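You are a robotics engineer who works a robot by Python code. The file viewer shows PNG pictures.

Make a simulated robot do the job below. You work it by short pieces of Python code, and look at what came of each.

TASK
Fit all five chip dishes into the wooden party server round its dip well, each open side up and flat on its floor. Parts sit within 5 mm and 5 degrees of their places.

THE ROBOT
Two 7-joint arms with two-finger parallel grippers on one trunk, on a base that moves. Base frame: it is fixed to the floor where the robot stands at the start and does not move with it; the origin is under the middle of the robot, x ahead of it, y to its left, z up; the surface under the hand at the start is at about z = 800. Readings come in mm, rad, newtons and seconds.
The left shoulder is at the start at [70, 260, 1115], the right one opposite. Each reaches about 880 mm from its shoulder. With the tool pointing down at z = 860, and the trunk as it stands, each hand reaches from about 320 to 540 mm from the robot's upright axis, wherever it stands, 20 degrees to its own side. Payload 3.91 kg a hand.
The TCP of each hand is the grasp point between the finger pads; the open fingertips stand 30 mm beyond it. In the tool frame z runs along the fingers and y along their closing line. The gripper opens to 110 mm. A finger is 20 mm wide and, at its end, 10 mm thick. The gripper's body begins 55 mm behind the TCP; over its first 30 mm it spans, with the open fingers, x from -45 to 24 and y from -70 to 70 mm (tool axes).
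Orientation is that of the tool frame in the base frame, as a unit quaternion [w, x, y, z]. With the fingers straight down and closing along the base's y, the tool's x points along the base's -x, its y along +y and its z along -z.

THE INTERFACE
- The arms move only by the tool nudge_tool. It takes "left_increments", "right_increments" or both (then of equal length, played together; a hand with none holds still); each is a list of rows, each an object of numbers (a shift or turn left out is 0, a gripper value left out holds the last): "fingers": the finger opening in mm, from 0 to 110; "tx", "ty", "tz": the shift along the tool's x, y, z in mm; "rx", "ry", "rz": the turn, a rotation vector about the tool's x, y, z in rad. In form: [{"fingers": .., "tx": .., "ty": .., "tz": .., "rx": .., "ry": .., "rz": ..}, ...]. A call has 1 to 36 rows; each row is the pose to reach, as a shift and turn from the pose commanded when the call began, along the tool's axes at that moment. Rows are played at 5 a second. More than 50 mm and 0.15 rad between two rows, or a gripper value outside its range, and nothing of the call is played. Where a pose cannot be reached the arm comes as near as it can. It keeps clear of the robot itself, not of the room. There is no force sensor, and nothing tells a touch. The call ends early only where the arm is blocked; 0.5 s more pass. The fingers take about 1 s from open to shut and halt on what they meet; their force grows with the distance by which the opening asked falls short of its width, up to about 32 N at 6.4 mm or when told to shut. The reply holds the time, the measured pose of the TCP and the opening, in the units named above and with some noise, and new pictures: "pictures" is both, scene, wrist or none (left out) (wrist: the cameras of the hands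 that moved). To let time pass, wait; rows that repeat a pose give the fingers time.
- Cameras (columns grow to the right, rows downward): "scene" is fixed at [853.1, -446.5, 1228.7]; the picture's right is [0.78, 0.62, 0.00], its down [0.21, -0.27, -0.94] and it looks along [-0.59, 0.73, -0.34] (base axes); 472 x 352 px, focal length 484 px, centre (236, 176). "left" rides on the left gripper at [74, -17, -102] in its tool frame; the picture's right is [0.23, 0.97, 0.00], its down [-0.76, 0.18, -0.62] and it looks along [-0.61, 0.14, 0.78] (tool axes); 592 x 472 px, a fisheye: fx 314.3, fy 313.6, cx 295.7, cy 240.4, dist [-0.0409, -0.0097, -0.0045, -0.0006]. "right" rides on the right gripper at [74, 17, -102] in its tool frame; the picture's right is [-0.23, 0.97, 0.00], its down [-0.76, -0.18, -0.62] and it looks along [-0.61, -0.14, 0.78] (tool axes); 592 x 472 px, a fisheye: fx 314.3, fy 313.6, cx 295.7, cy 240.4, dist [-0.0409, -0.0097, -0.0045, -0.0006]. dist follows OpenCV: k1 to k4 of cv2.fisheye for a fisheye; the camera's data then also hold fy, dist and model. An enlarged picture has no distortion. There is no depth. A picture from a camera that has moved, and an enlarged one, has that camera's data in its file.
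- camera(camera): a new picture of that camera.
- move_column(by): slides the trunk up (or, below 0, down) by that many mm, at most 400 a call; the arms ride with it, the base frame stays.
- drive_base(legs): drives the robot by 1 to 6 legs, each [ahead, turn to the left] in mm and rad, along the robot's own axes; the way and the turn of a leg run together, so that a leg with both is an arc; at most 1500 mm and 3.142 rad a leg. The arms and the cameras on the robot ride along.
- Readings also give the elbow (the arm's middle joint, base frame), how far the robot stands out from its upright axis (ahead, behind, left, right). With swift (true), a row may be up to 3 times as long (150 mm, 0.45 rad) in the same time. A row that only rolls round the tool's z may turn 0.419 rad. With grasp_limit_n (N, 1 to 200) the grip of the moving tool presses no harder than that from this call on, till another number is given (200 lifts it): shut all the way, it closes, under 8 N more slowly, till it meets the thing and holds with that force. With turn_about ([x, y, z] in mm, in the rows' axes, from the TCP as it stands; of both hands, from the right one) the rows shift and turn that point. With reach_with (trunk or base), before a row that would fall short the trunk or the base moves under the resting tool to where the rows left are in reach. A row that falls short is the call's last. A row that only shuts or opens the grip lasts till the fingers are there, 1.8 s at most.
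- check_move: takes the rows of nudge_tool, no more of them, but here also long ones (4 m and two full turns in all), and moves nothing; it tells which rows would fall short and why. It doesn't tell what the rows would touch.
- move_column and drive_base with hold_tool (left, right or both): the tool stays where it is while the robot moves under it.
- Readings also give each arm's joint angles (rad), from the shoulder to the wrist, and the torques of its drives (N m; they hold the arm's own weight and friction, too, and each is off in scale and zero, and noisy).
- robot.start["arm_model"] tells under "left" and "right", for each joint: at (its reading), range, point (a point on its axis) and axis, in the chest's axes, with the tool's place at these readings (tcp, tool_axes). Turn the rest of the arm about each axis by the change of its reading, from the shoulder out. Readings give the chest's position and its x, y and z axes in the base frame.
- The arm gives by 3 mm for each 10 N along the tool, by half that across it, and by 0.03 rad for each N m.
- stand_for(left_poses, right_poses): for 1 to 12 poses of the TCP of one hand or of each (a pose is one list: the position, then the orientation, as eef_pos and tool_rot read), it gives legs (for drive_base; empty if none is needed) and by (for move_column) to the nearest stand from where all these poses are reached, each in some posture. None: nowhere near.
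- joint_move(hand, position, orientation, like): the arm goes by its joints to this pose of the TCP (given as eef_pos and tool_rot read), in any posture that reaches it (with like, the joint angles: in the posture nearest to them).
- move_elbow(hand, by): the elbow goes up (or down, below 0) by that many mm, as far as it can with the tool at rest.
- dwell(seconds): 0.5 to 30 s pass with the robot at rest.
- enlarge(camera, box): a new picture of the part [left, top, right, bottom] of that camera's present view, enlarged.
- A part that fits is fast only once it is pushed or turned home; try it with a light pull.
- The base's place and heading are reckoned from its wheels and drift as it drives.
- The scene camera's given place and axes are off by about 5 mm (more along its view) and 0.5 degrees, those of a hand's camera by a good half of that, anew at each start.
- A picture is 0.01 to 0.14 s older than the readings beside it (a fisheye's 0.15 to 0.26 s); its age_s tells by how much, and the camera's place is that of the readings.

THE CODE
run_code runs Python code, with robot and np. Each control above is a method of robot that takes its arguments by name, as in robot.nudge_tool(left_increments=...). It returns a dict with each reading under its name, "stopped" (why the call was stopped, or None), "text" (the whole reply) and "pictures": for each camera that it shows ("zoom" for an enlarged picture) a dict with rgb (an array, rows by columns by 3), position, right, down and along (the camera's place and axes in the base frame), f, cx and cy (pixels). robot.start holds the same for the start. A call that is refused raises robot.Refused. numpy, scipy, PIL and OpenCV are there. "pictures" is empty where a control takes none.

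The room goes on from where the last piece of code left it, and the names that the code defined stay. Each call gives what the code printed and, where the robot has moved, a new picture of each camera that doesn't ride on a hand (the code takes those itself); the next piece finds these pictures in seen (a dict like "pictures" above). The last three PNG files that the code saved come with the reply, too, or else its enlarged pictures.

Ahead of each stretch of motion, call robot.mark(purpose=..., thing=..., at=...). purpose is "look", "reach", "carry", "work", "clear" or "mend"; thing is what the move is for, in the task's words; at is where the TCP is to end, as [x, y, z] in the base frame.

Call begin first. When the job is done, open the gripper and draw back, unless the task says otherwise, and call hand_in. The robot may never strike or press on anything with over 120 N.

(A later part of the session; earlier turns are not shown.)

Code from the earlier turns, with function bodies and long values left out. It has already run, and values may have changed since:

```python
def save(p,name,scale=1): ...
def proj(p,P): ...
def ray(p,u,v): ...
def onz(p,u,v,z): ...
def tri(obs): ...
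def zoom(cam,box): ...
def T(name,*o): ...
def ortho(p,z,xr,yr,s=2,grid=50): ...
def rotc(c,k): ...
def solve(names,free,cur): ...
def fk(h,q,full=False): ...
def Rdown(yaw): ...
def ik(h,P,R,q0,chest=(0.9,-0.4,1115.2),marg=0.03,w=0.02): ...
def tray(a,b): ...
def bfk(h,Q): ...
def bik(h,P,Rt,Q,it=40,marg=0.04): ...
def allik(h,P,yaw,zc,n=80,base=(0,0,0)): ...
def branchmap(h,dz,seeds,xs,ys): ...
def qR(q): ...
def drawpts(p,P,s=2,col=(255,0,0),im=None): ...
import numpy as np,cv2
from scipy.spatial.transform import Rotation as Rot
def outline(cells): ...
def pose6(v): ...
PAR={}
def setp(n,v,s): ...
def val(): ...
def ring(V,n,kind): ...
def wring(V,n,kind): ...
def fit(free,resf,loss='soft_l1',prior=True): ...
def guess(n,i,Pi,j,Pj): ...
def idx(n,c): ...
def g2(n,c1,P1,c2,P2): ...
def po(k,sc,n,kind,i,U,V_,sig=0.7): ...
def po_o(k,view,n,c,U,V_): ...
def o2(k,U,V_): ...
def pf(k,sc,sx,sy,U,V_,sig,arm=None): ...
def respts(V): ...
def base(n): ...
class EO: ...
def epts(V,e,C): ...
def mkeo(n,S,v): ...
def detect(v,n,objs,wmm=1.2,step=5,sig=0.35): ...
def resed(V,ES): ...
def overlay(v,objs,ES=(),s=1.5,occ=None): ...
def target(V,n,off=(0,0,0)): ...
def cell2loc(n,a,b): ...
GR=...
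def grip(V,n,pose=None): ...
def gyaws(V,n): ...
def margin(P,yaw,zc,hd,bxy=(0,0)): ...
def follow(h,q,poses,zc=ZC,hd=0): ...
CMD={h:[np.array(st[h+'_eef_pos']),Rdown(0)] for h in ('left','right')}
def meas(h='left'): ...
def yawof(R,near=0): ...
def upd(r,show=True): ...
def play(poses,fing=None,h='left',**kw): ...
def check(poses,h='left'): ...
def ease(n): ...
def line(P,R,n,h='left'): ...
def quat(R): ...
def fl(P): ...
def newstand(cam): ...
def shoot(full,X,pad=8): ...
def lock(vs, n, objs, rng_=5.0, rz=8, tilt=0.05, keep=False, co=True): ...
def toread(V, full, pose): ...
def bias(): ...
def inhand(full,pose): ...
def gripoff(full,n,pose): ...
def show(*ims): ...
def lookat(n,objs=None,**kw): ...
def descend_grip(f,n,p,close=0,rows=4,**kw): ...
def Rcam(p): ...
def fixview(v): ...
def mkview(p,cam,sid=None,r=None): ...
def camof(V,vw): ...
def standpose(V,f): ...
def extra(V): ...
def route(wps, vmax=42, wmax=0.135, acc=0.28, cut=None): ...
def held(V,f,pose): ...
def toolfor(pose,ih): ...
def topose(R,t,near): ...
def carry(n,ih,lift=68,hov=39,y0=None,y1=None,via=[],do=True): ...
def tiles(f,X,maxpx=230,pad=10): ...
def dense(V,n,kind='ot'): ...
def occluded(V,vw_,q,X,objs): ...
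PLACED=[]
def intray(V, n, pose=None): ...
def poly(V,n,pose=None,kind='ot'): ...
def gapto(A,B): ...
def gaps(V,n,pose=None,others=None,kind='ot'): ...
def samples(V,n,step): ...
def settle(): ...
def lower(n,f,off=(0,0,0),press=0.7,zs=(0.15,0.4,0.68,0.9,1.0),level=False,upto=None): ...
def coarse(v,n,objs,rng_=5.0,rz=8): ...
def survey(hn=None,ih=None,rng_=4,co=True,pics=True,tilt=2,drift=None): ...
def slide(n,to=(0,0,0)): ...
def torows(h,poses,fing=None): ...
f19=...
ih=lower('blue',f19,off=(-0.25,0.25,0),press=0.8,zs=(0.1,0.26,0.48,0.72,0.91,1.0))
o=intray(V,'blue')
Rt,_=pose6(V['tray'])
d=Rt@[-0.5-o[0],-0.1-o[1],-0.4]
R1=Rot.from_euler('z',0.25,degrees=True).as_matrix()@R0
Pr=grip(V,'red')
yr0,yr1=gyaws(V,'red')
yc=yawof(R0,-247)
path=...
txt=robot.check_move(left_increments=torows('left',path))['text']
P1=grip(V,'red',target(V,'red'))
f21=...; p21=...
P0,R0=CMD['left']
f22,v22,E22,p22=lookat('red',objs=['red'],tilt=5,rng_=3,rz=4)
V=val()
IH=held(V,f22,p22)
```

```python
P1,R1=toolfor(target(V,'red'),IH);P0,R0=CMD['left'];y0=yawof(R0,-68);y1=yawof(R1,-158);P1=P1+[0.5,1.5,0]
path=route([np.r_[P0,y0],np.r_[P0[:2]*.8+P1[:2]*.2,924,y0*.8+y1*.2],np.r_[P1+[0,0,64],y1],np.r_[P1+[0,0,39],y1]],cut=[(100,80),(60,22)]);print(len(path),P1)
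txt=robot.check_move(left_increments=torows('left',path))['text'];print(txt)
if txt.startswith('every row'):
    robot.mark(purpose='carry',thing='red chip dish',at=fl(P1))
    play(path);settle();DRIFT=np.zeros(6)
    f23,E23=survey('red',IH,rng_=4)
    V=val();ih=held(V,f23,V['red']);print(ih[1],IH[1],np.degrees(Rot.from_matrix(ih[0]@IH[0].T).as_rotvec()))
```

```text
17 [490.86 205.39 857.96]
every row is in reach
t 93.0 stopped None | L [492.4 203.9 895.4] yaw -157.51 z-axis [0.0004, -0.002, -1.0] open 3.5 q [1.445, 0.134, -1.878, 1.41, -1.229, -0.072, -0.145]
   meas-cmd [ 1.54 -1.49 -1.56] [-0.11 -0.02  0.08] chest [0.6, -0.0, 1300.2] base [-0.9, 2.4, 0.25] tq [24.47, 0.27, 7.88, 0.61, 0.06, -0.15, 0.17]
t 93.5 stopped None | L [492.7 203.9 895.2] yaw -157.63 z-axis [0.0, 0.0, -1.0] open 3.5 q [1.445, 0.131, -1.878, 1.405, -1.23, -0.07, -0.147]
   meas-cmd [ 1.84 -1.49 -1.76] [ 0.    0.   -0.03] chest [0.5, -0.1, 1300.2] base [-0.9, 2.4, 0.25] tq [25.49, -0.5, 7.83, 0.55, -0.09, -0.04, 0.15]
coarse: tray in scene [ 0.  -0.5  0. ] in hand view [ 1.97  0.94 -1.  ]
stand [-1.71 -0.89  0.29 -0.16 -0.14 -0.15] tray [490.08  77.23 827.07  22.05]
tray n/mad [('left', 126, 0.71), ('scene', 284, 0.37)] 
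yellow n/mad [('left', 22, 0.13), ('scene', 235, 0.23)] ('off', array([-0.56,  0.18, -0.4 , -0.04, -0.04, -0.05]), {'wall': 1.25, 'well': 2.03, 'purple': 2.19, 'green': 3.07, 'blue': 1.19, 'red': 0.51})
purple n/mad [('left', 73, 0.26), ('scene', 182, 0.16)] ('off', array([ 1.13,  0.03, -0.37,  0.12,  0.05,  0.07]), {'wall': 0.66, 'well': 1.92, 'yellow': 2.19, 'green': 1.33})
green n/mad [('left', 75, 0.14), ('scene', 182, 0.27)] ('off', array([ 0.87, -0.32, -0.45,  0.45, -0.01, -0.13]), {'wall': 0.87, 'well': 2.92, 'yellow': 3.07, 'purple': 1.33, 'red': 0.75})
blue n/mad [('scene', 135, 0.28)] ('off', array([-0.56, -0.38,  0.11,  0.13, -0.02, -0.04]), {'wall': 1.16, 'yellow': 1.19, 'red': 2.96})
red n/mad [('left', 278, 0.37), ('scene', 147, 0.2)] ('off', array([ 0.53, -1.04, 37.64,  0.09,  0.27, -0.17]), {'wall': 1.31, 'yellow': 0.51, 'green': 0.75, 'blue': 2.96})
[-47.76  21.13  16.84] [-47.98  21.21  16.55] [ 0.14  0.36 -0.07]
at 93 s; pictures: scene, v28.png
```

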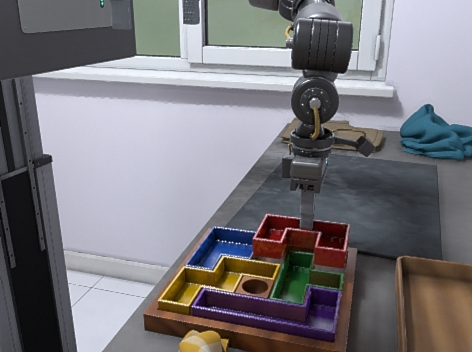

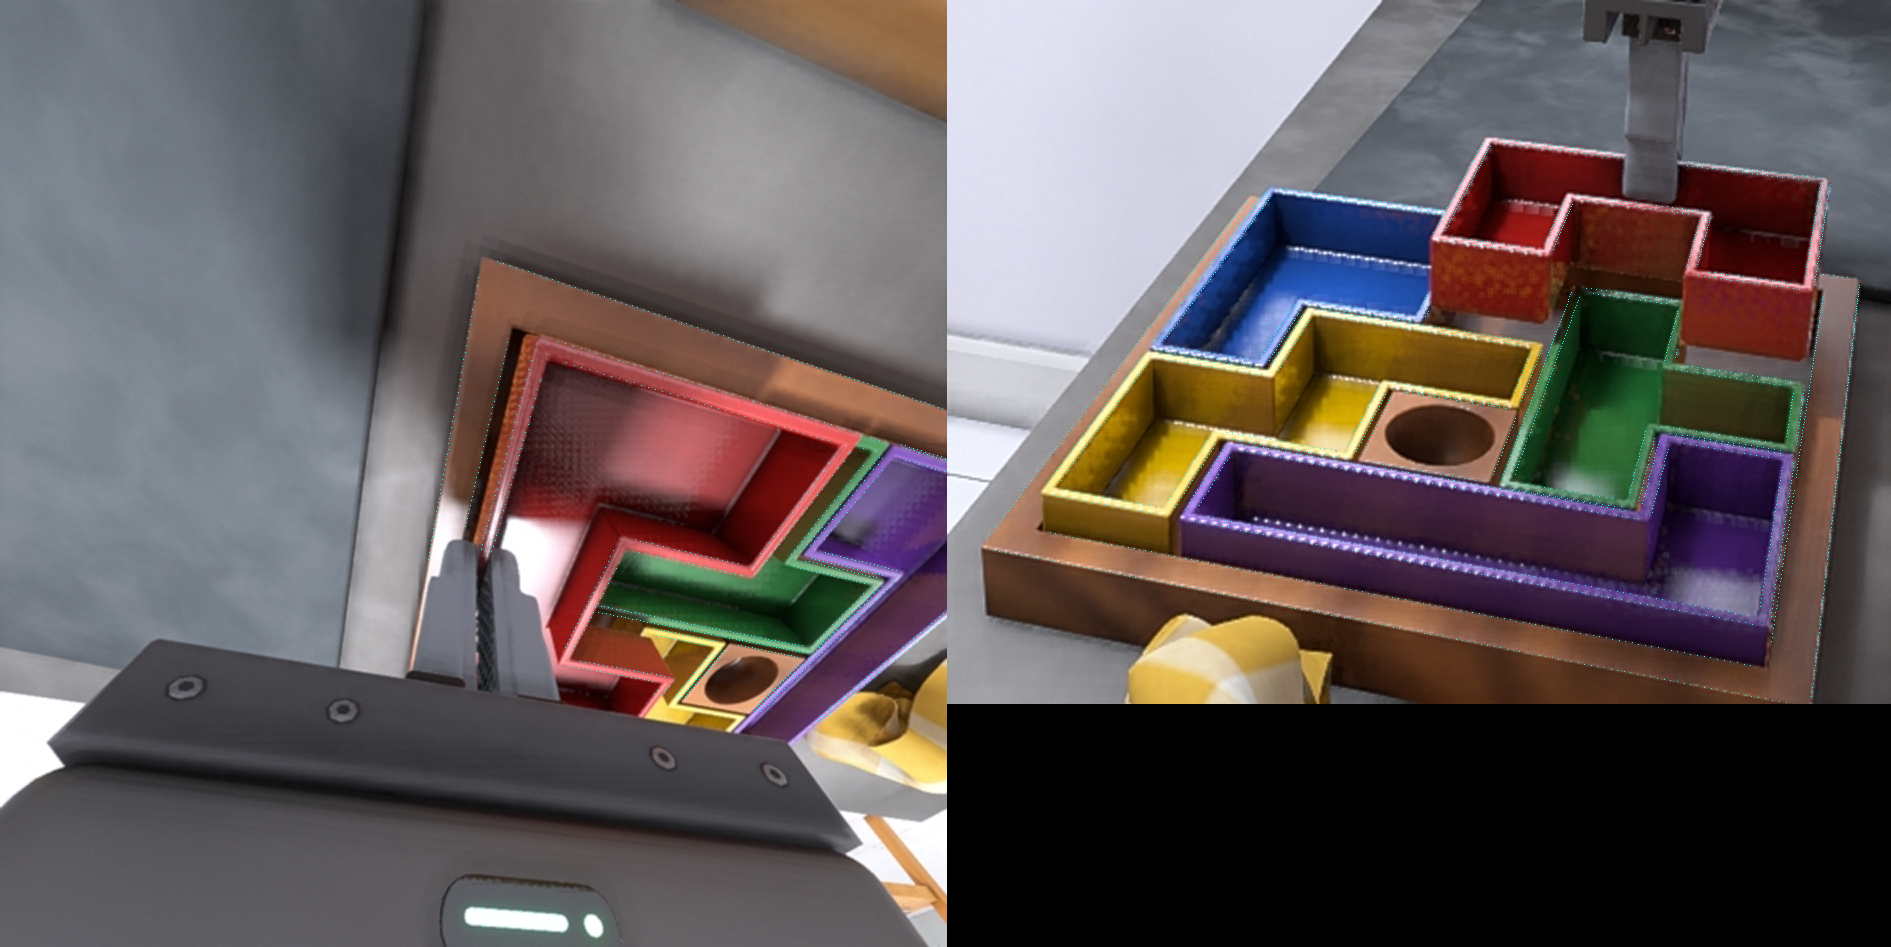

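```python
ih=lower('red',f23,off=(0.35,0.4,0),press=0.5,zs=(0.08,0.22,0.4,0.6,0.8,0.94,1.0))
DRIFT=val()[f23['sid']].copy()
f24,E24=survey('red',ih,rng_=2)
```

```text
move [ -0.63   1.29 -38.14] [ 0.    0.   -0.09]
t 95.1 stopped None | L [492.  205.9 858.4] yaw -157.63 z-axis [-0.0016, -0.0024, -1.0] open 3.5 q [1.381, 0.115, -1.911, 1.328, -1.175, -0.098, -0.202]
   meas-cmd [ 1.77 -0.79 -0.41] [-0.13  0.09  0.07] chest [0.4, 0.1, 1300.3] base [-0.9, 2.4, 0.25] tq [24.44, -0.36, 7.62, 0.81, 0.03, 0.03, 0.11]
t 95.6 stopped None | L [491.9 206.  858.5] yaw -157.63 z-axis [0.0, 0.0, -1.0] open 3.5 q [1.381, 0.115, -1.911, 1.328, -1.175, -0.099, -0.202]
   meas-cmd [ 1.67 -0.69 -0.31] [0.   0.   0.07] chest [0.4, -0.0, 1300.2] base [-0.9, 2.4, 0.25] tq [24.8, -0.79, 7.16, 0.97, -0.03, -0.02, 0.08]
coarse: tray in scene [0.5 0.  0. ] in hand view [-1.01  0.71  2.  ]
stand [-1.03 -1.83 -0.69  0.13 -0.5  -0.15] tray [490.41  76.84 827.45  22.1 ]
tray n/mad [('left', 105, 0.27), ('scene', 271, 0.37)] 
yellow n/mad [('left', 12, 0.25), ('scene', 208, 0.23)] ('off', array([-0.74,  0.7 , -0.74, -0.07, -0.06, -0.05]), {'wall': 1.02, 'well': 2.52, 'purple': 2.62, 'green': 3.18, 'blue': 2.08, 'red': 1.07})
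purple n/mad [('left', 20, 0.38), ('scene', 213, 0.16)] ('off', array([ 0.91, -0.01, -0.4 ,  0.04, -0.05,  0.01]), {'wall': 0.94, 'well': 1.91, 'yellow': 2.62, 'green': 1.46})
green n/mad [('left', 110, 0.26), ('scene', 132, 0.26)] ('off', array([ 0.89, -0.24, -0.51,  0.38, -0.08, -0.5 ]), {'wall': 0.96, 'well': 2.82, 'yellow': 3.18, 'purple': 1.46, 'red': 1.78})
blue n/mad [('scene', 196, 0.31)] ('off', array([-1.12,  1.51, -0.92,  0.17, -0.03, -0.13]), {'wall': 0.2, 'yellow': 2.08, 'red': 3.49})
red n/mad [('left', 276, 0.32), ('scene', 172, 0.34)] ('off', array([ 0.47, -0.02, -1.19,  0.14, -0.15, -0.22]), {'wall': 1.34, 'yellow': 1.07, 'green': 1.78, 'blue': 3.49})
at 96 s; pictures: scene, v29.png
```

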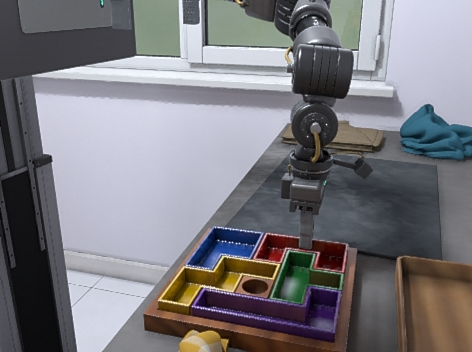

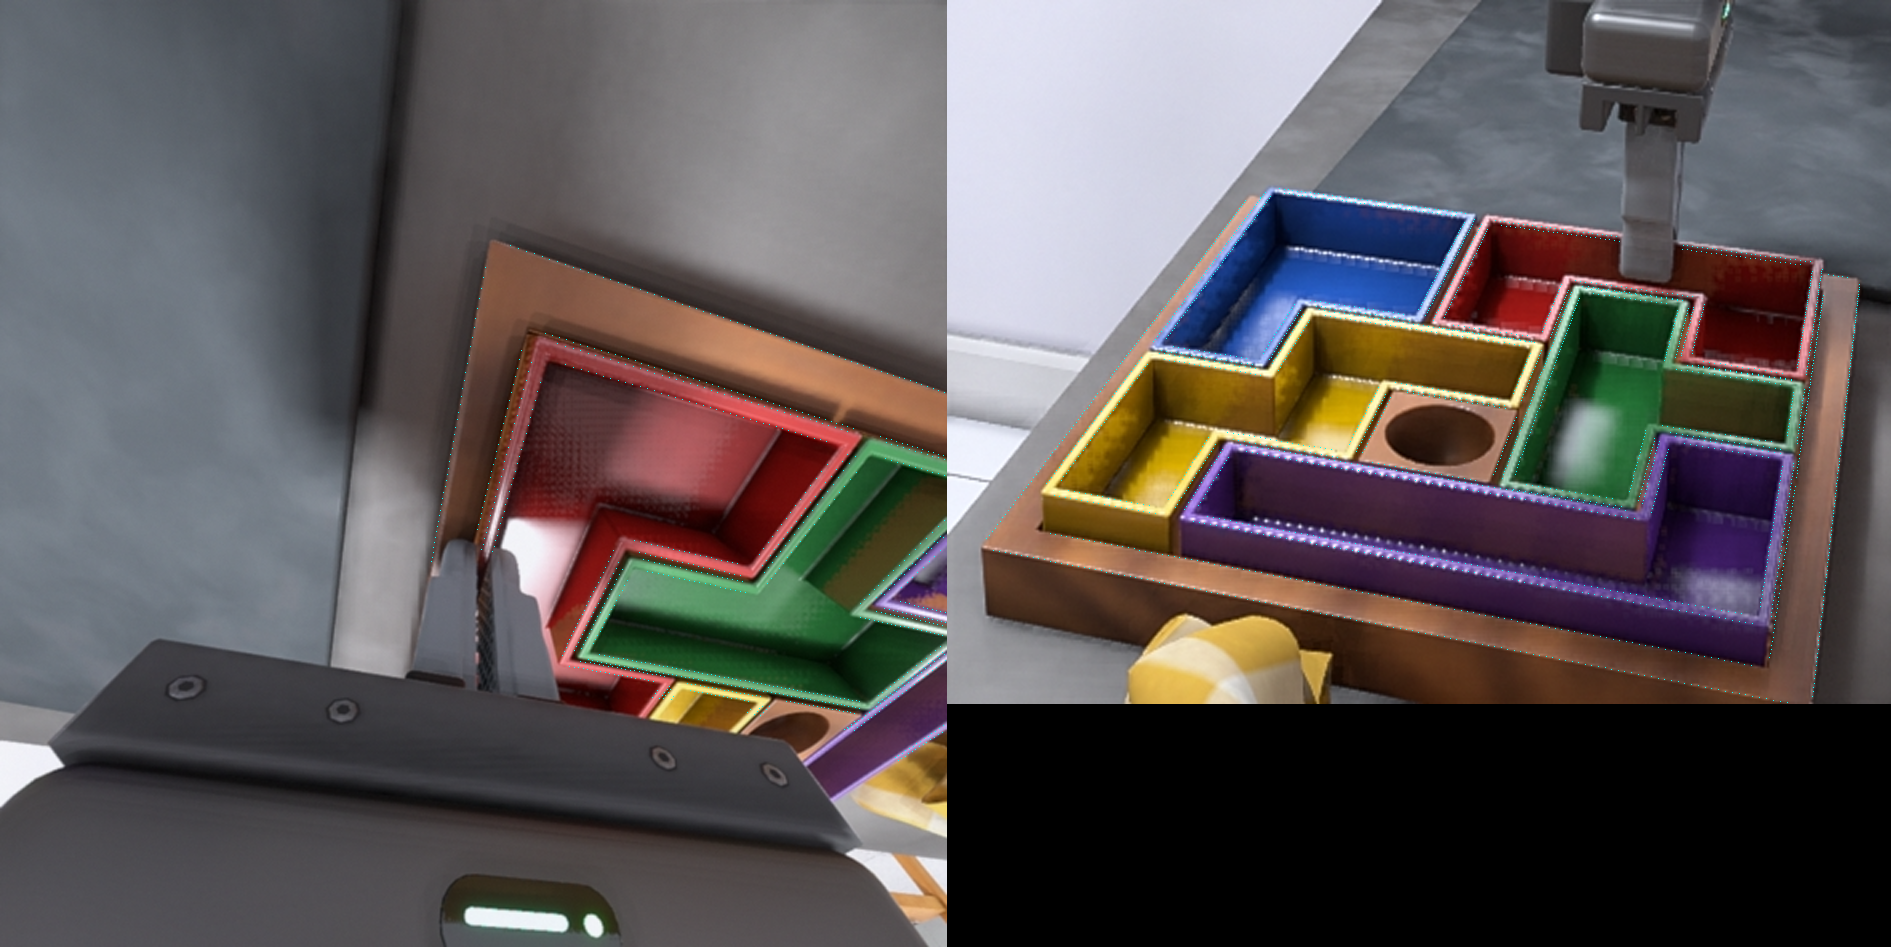

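```python
P0,R0=CMD['left'];Pe=P0+[0,0,125]
robot.mark(purpose='clear',thing='red chip dish',at=fl(Pe))
play([(P0,R0)],[22]);PLACED.append('red')
up=line(Pe,R0,7);check(up)
play(up,[22,22,22,110,110,110,110]);settle()
DRIFT=np.array([-1.5,-1,0,0,0,-0.15])
f25,E25=survey(rng_=3)
zs=zoom('scene',[130,205,380,352]);save(zs,'final_scene.png',2)
zr=zoom('right',[280,0,560,220]);save(zr,'final_right.png',1.5)
```

```text
t 96.4 stopped None | L [492.  205.9 858.5] yaw -157.63 z-axis [-0.002, -0.0004, -1.0] open 21.4 q [1.405, 0.112, -1.944, 1.342, -1.154, -0.073, -0.182]
   meas-cmd [ 1.77 -0.79 -0.31] [-0.02  0.11  0.07] chest [1.3, 0.1, 1296.1] base [-0.9, 2.4, 0.25] tq [23.07, -0.43, 6.83, 0.5, -0.01, -0.07, 0.06]
every row is in reach
t 98.2 stopped None | L [490.8 206.3 982.5] yaw -157.63 z-axis [0.0, 0.0, -1.0] open 110.0 q [1.674, 0.15, -1.934, 1.573, -1.225, 0.103, -0.007]
   meas-cmd [ 0.57 -0.39 -1.31] [0.   0.   0.07] chest [1.2, 0.5, 1296.4] base [-0.9, 2.4, 0.25] tq [23.15, 0.46, 6.71, -0.62, -0.27, 0.03, 0.09]
t 98.7 stopped None | L [490.9 206.2 982.9] yaw -157.63 z-axis [-0.002, -0.0004, -1.0] open 110.0 q [1.676, 0.15, -1.932, 1.571, -1.225, 0.105, -0.007]
   meas-cmd [ 0.67 -0.49 -0.91] [-0.02  0.11  0.07] chest [1.2, 0.3, 1296.4] base [-0.9, 2.4, 0.25] tq [23.5, 1.14, 7.13, -0.24, -0.13, -0.01, 0.08]
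coarse: tray in scene [0. 0. 0.] in hand view [-0.88 -0.42  1.  ]
stand [-0.35 -1.11 -1.31  0.11 -0.06 -0.25] tray [490.36  76.89 827.39  22.06]
tray n/mad [('left', 300, 1.06), ('scene', 270, 0.37)] 
yellow n/mad [('left', 82, 0.3), ('scene', 209, 0.22)] ('off', array([-0.45, -0.07, -0.27,  0.04, -0.12, -0.06]), {'wall': 1.4, 'well': 1.88, 'purple': 2.16, 'green': 3.15, 'blue': 1.78, 'red': 1.66})
purple n/mad [('left', 130, 0.27), ('scene', 212, 0.16)] ('off', array([ 1.1 , -0.08, -0.29,  0.16,  0.07,  0.08]), {'wall': 0.66, 'well': 2.04, 'yellow': 2.16, 'green': 1.57})
green n/mad [('left', 184, 0.27), ('scene', 125, 0.31)] ('off', array([ 0.98, -0.27, -0.25,  0.32, -0.01, -0.4 ]), {'wall': 0.87, 'well': 2.92, 'yellow': 3.15, 'purple': 1.57, 'red': 1.74})
blue n/mad [('left', 85, 0.58), ('scene', 196, 0.38)] ('off', array([-0.83,  0.28, -0.23,  0.38, -0.1 , -0.24]), {'wall': 0.58, 'yellow': 1.78, 'red': 3.37})
red n/mad [('left', 296, 0.75), ('scene', 181, 0.23)] ('off', array([ 0.6 , -0.05, -1.46,  0.19, -0.09,  0.11]), {'wall': 1.08, 'yellow': 1.66, 'green': 1.74, 'blue': 3.37})
at 99 s; pictures: scene, v30.png, final_scene.png, final_right.png
```

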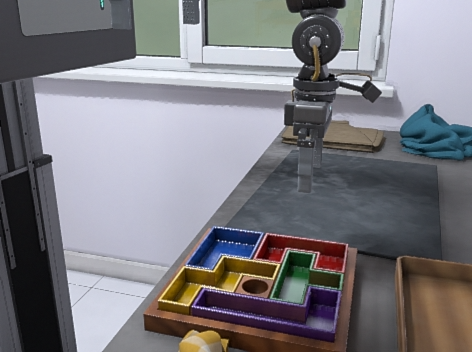

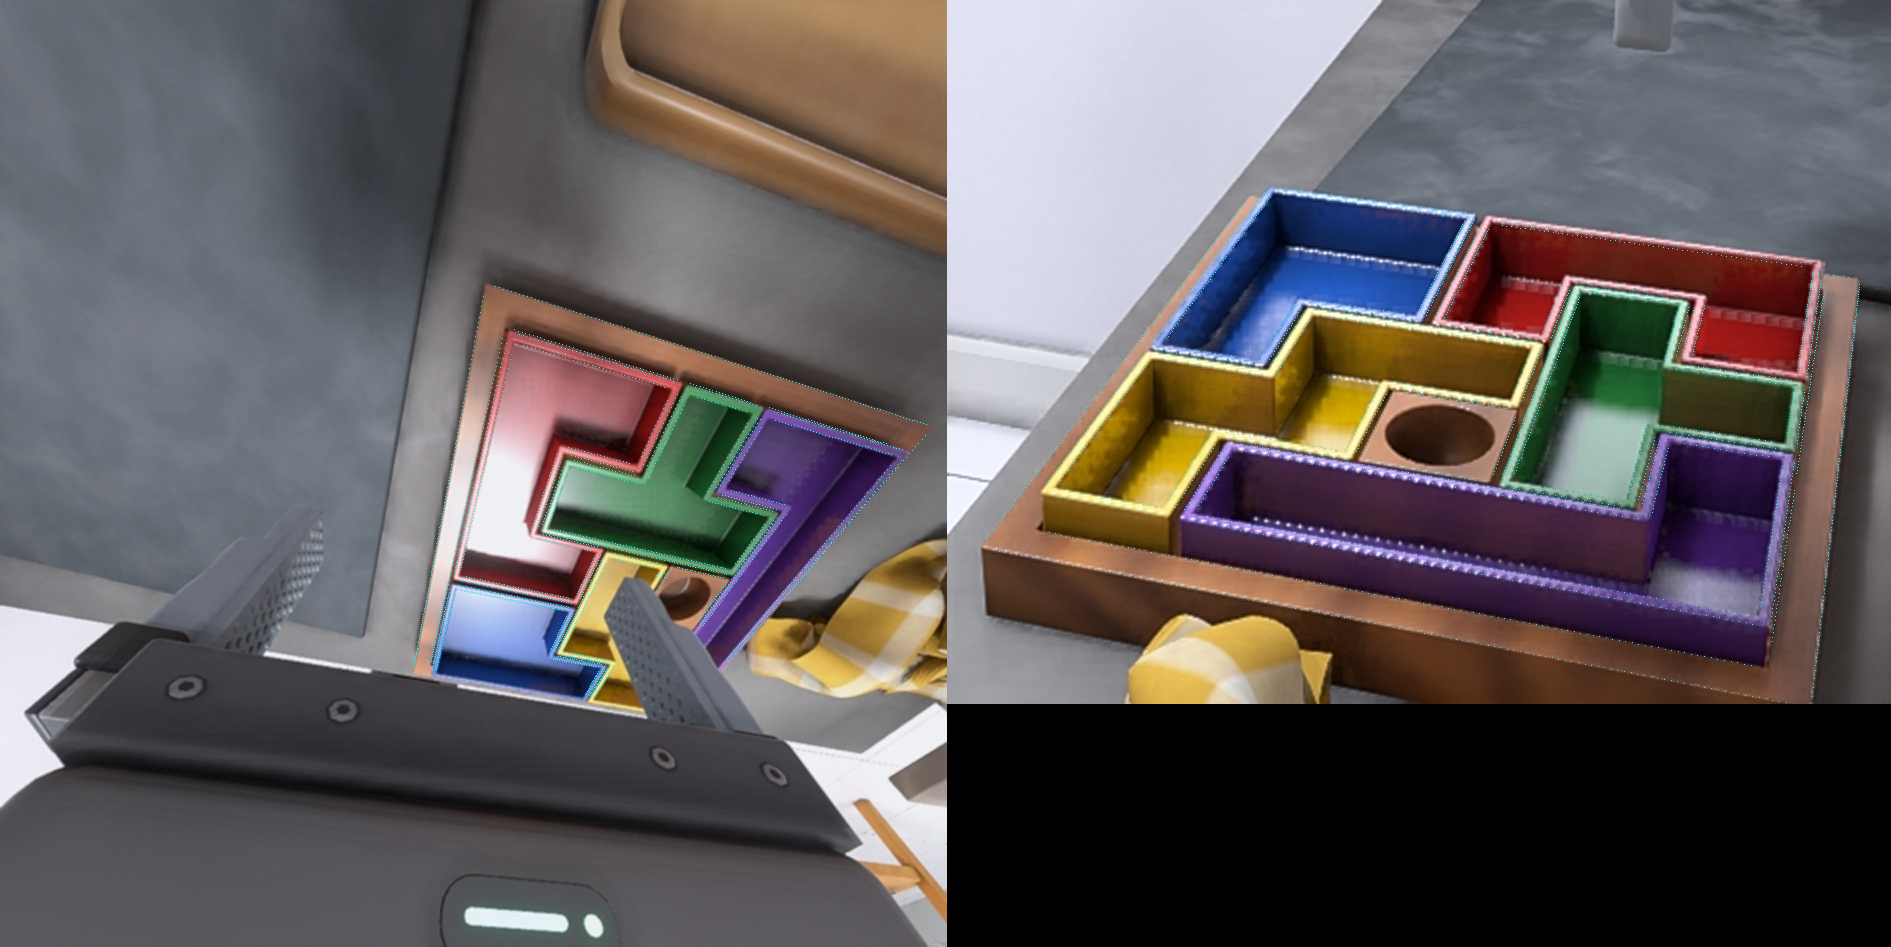

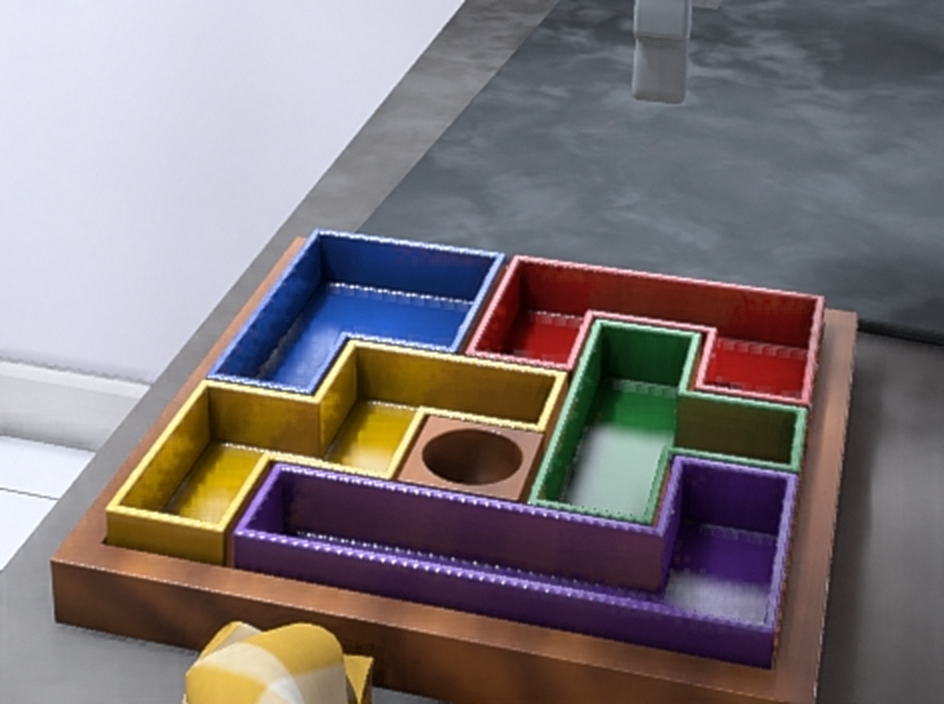

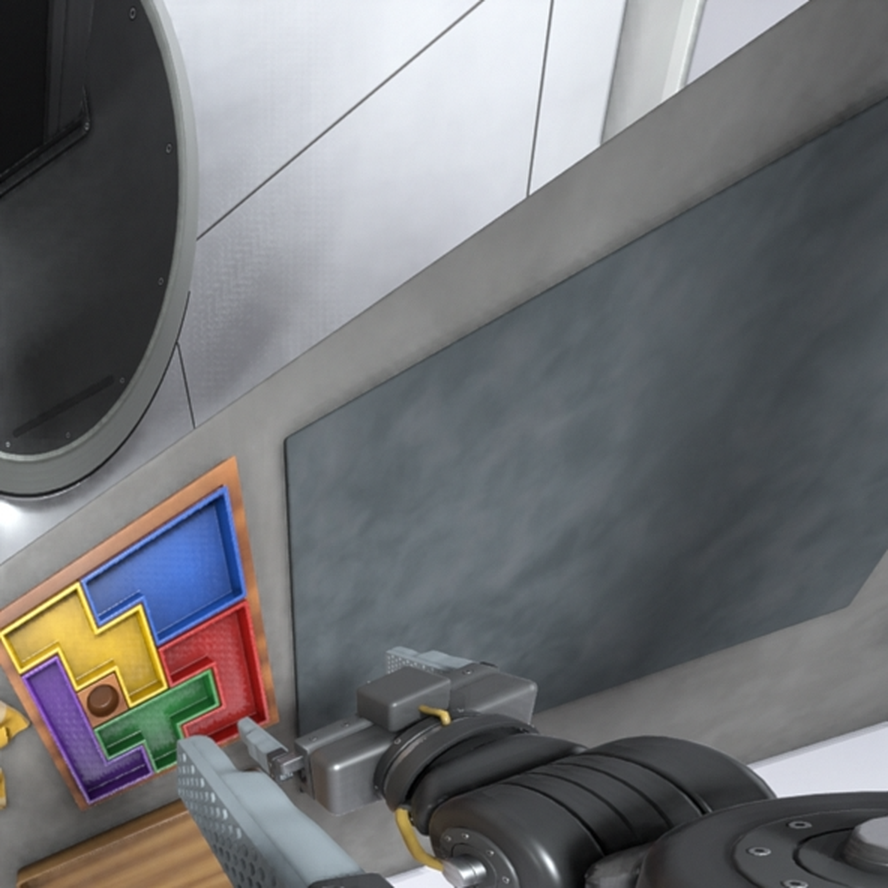

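Request:
hand_in()

```text
Handed in.
```

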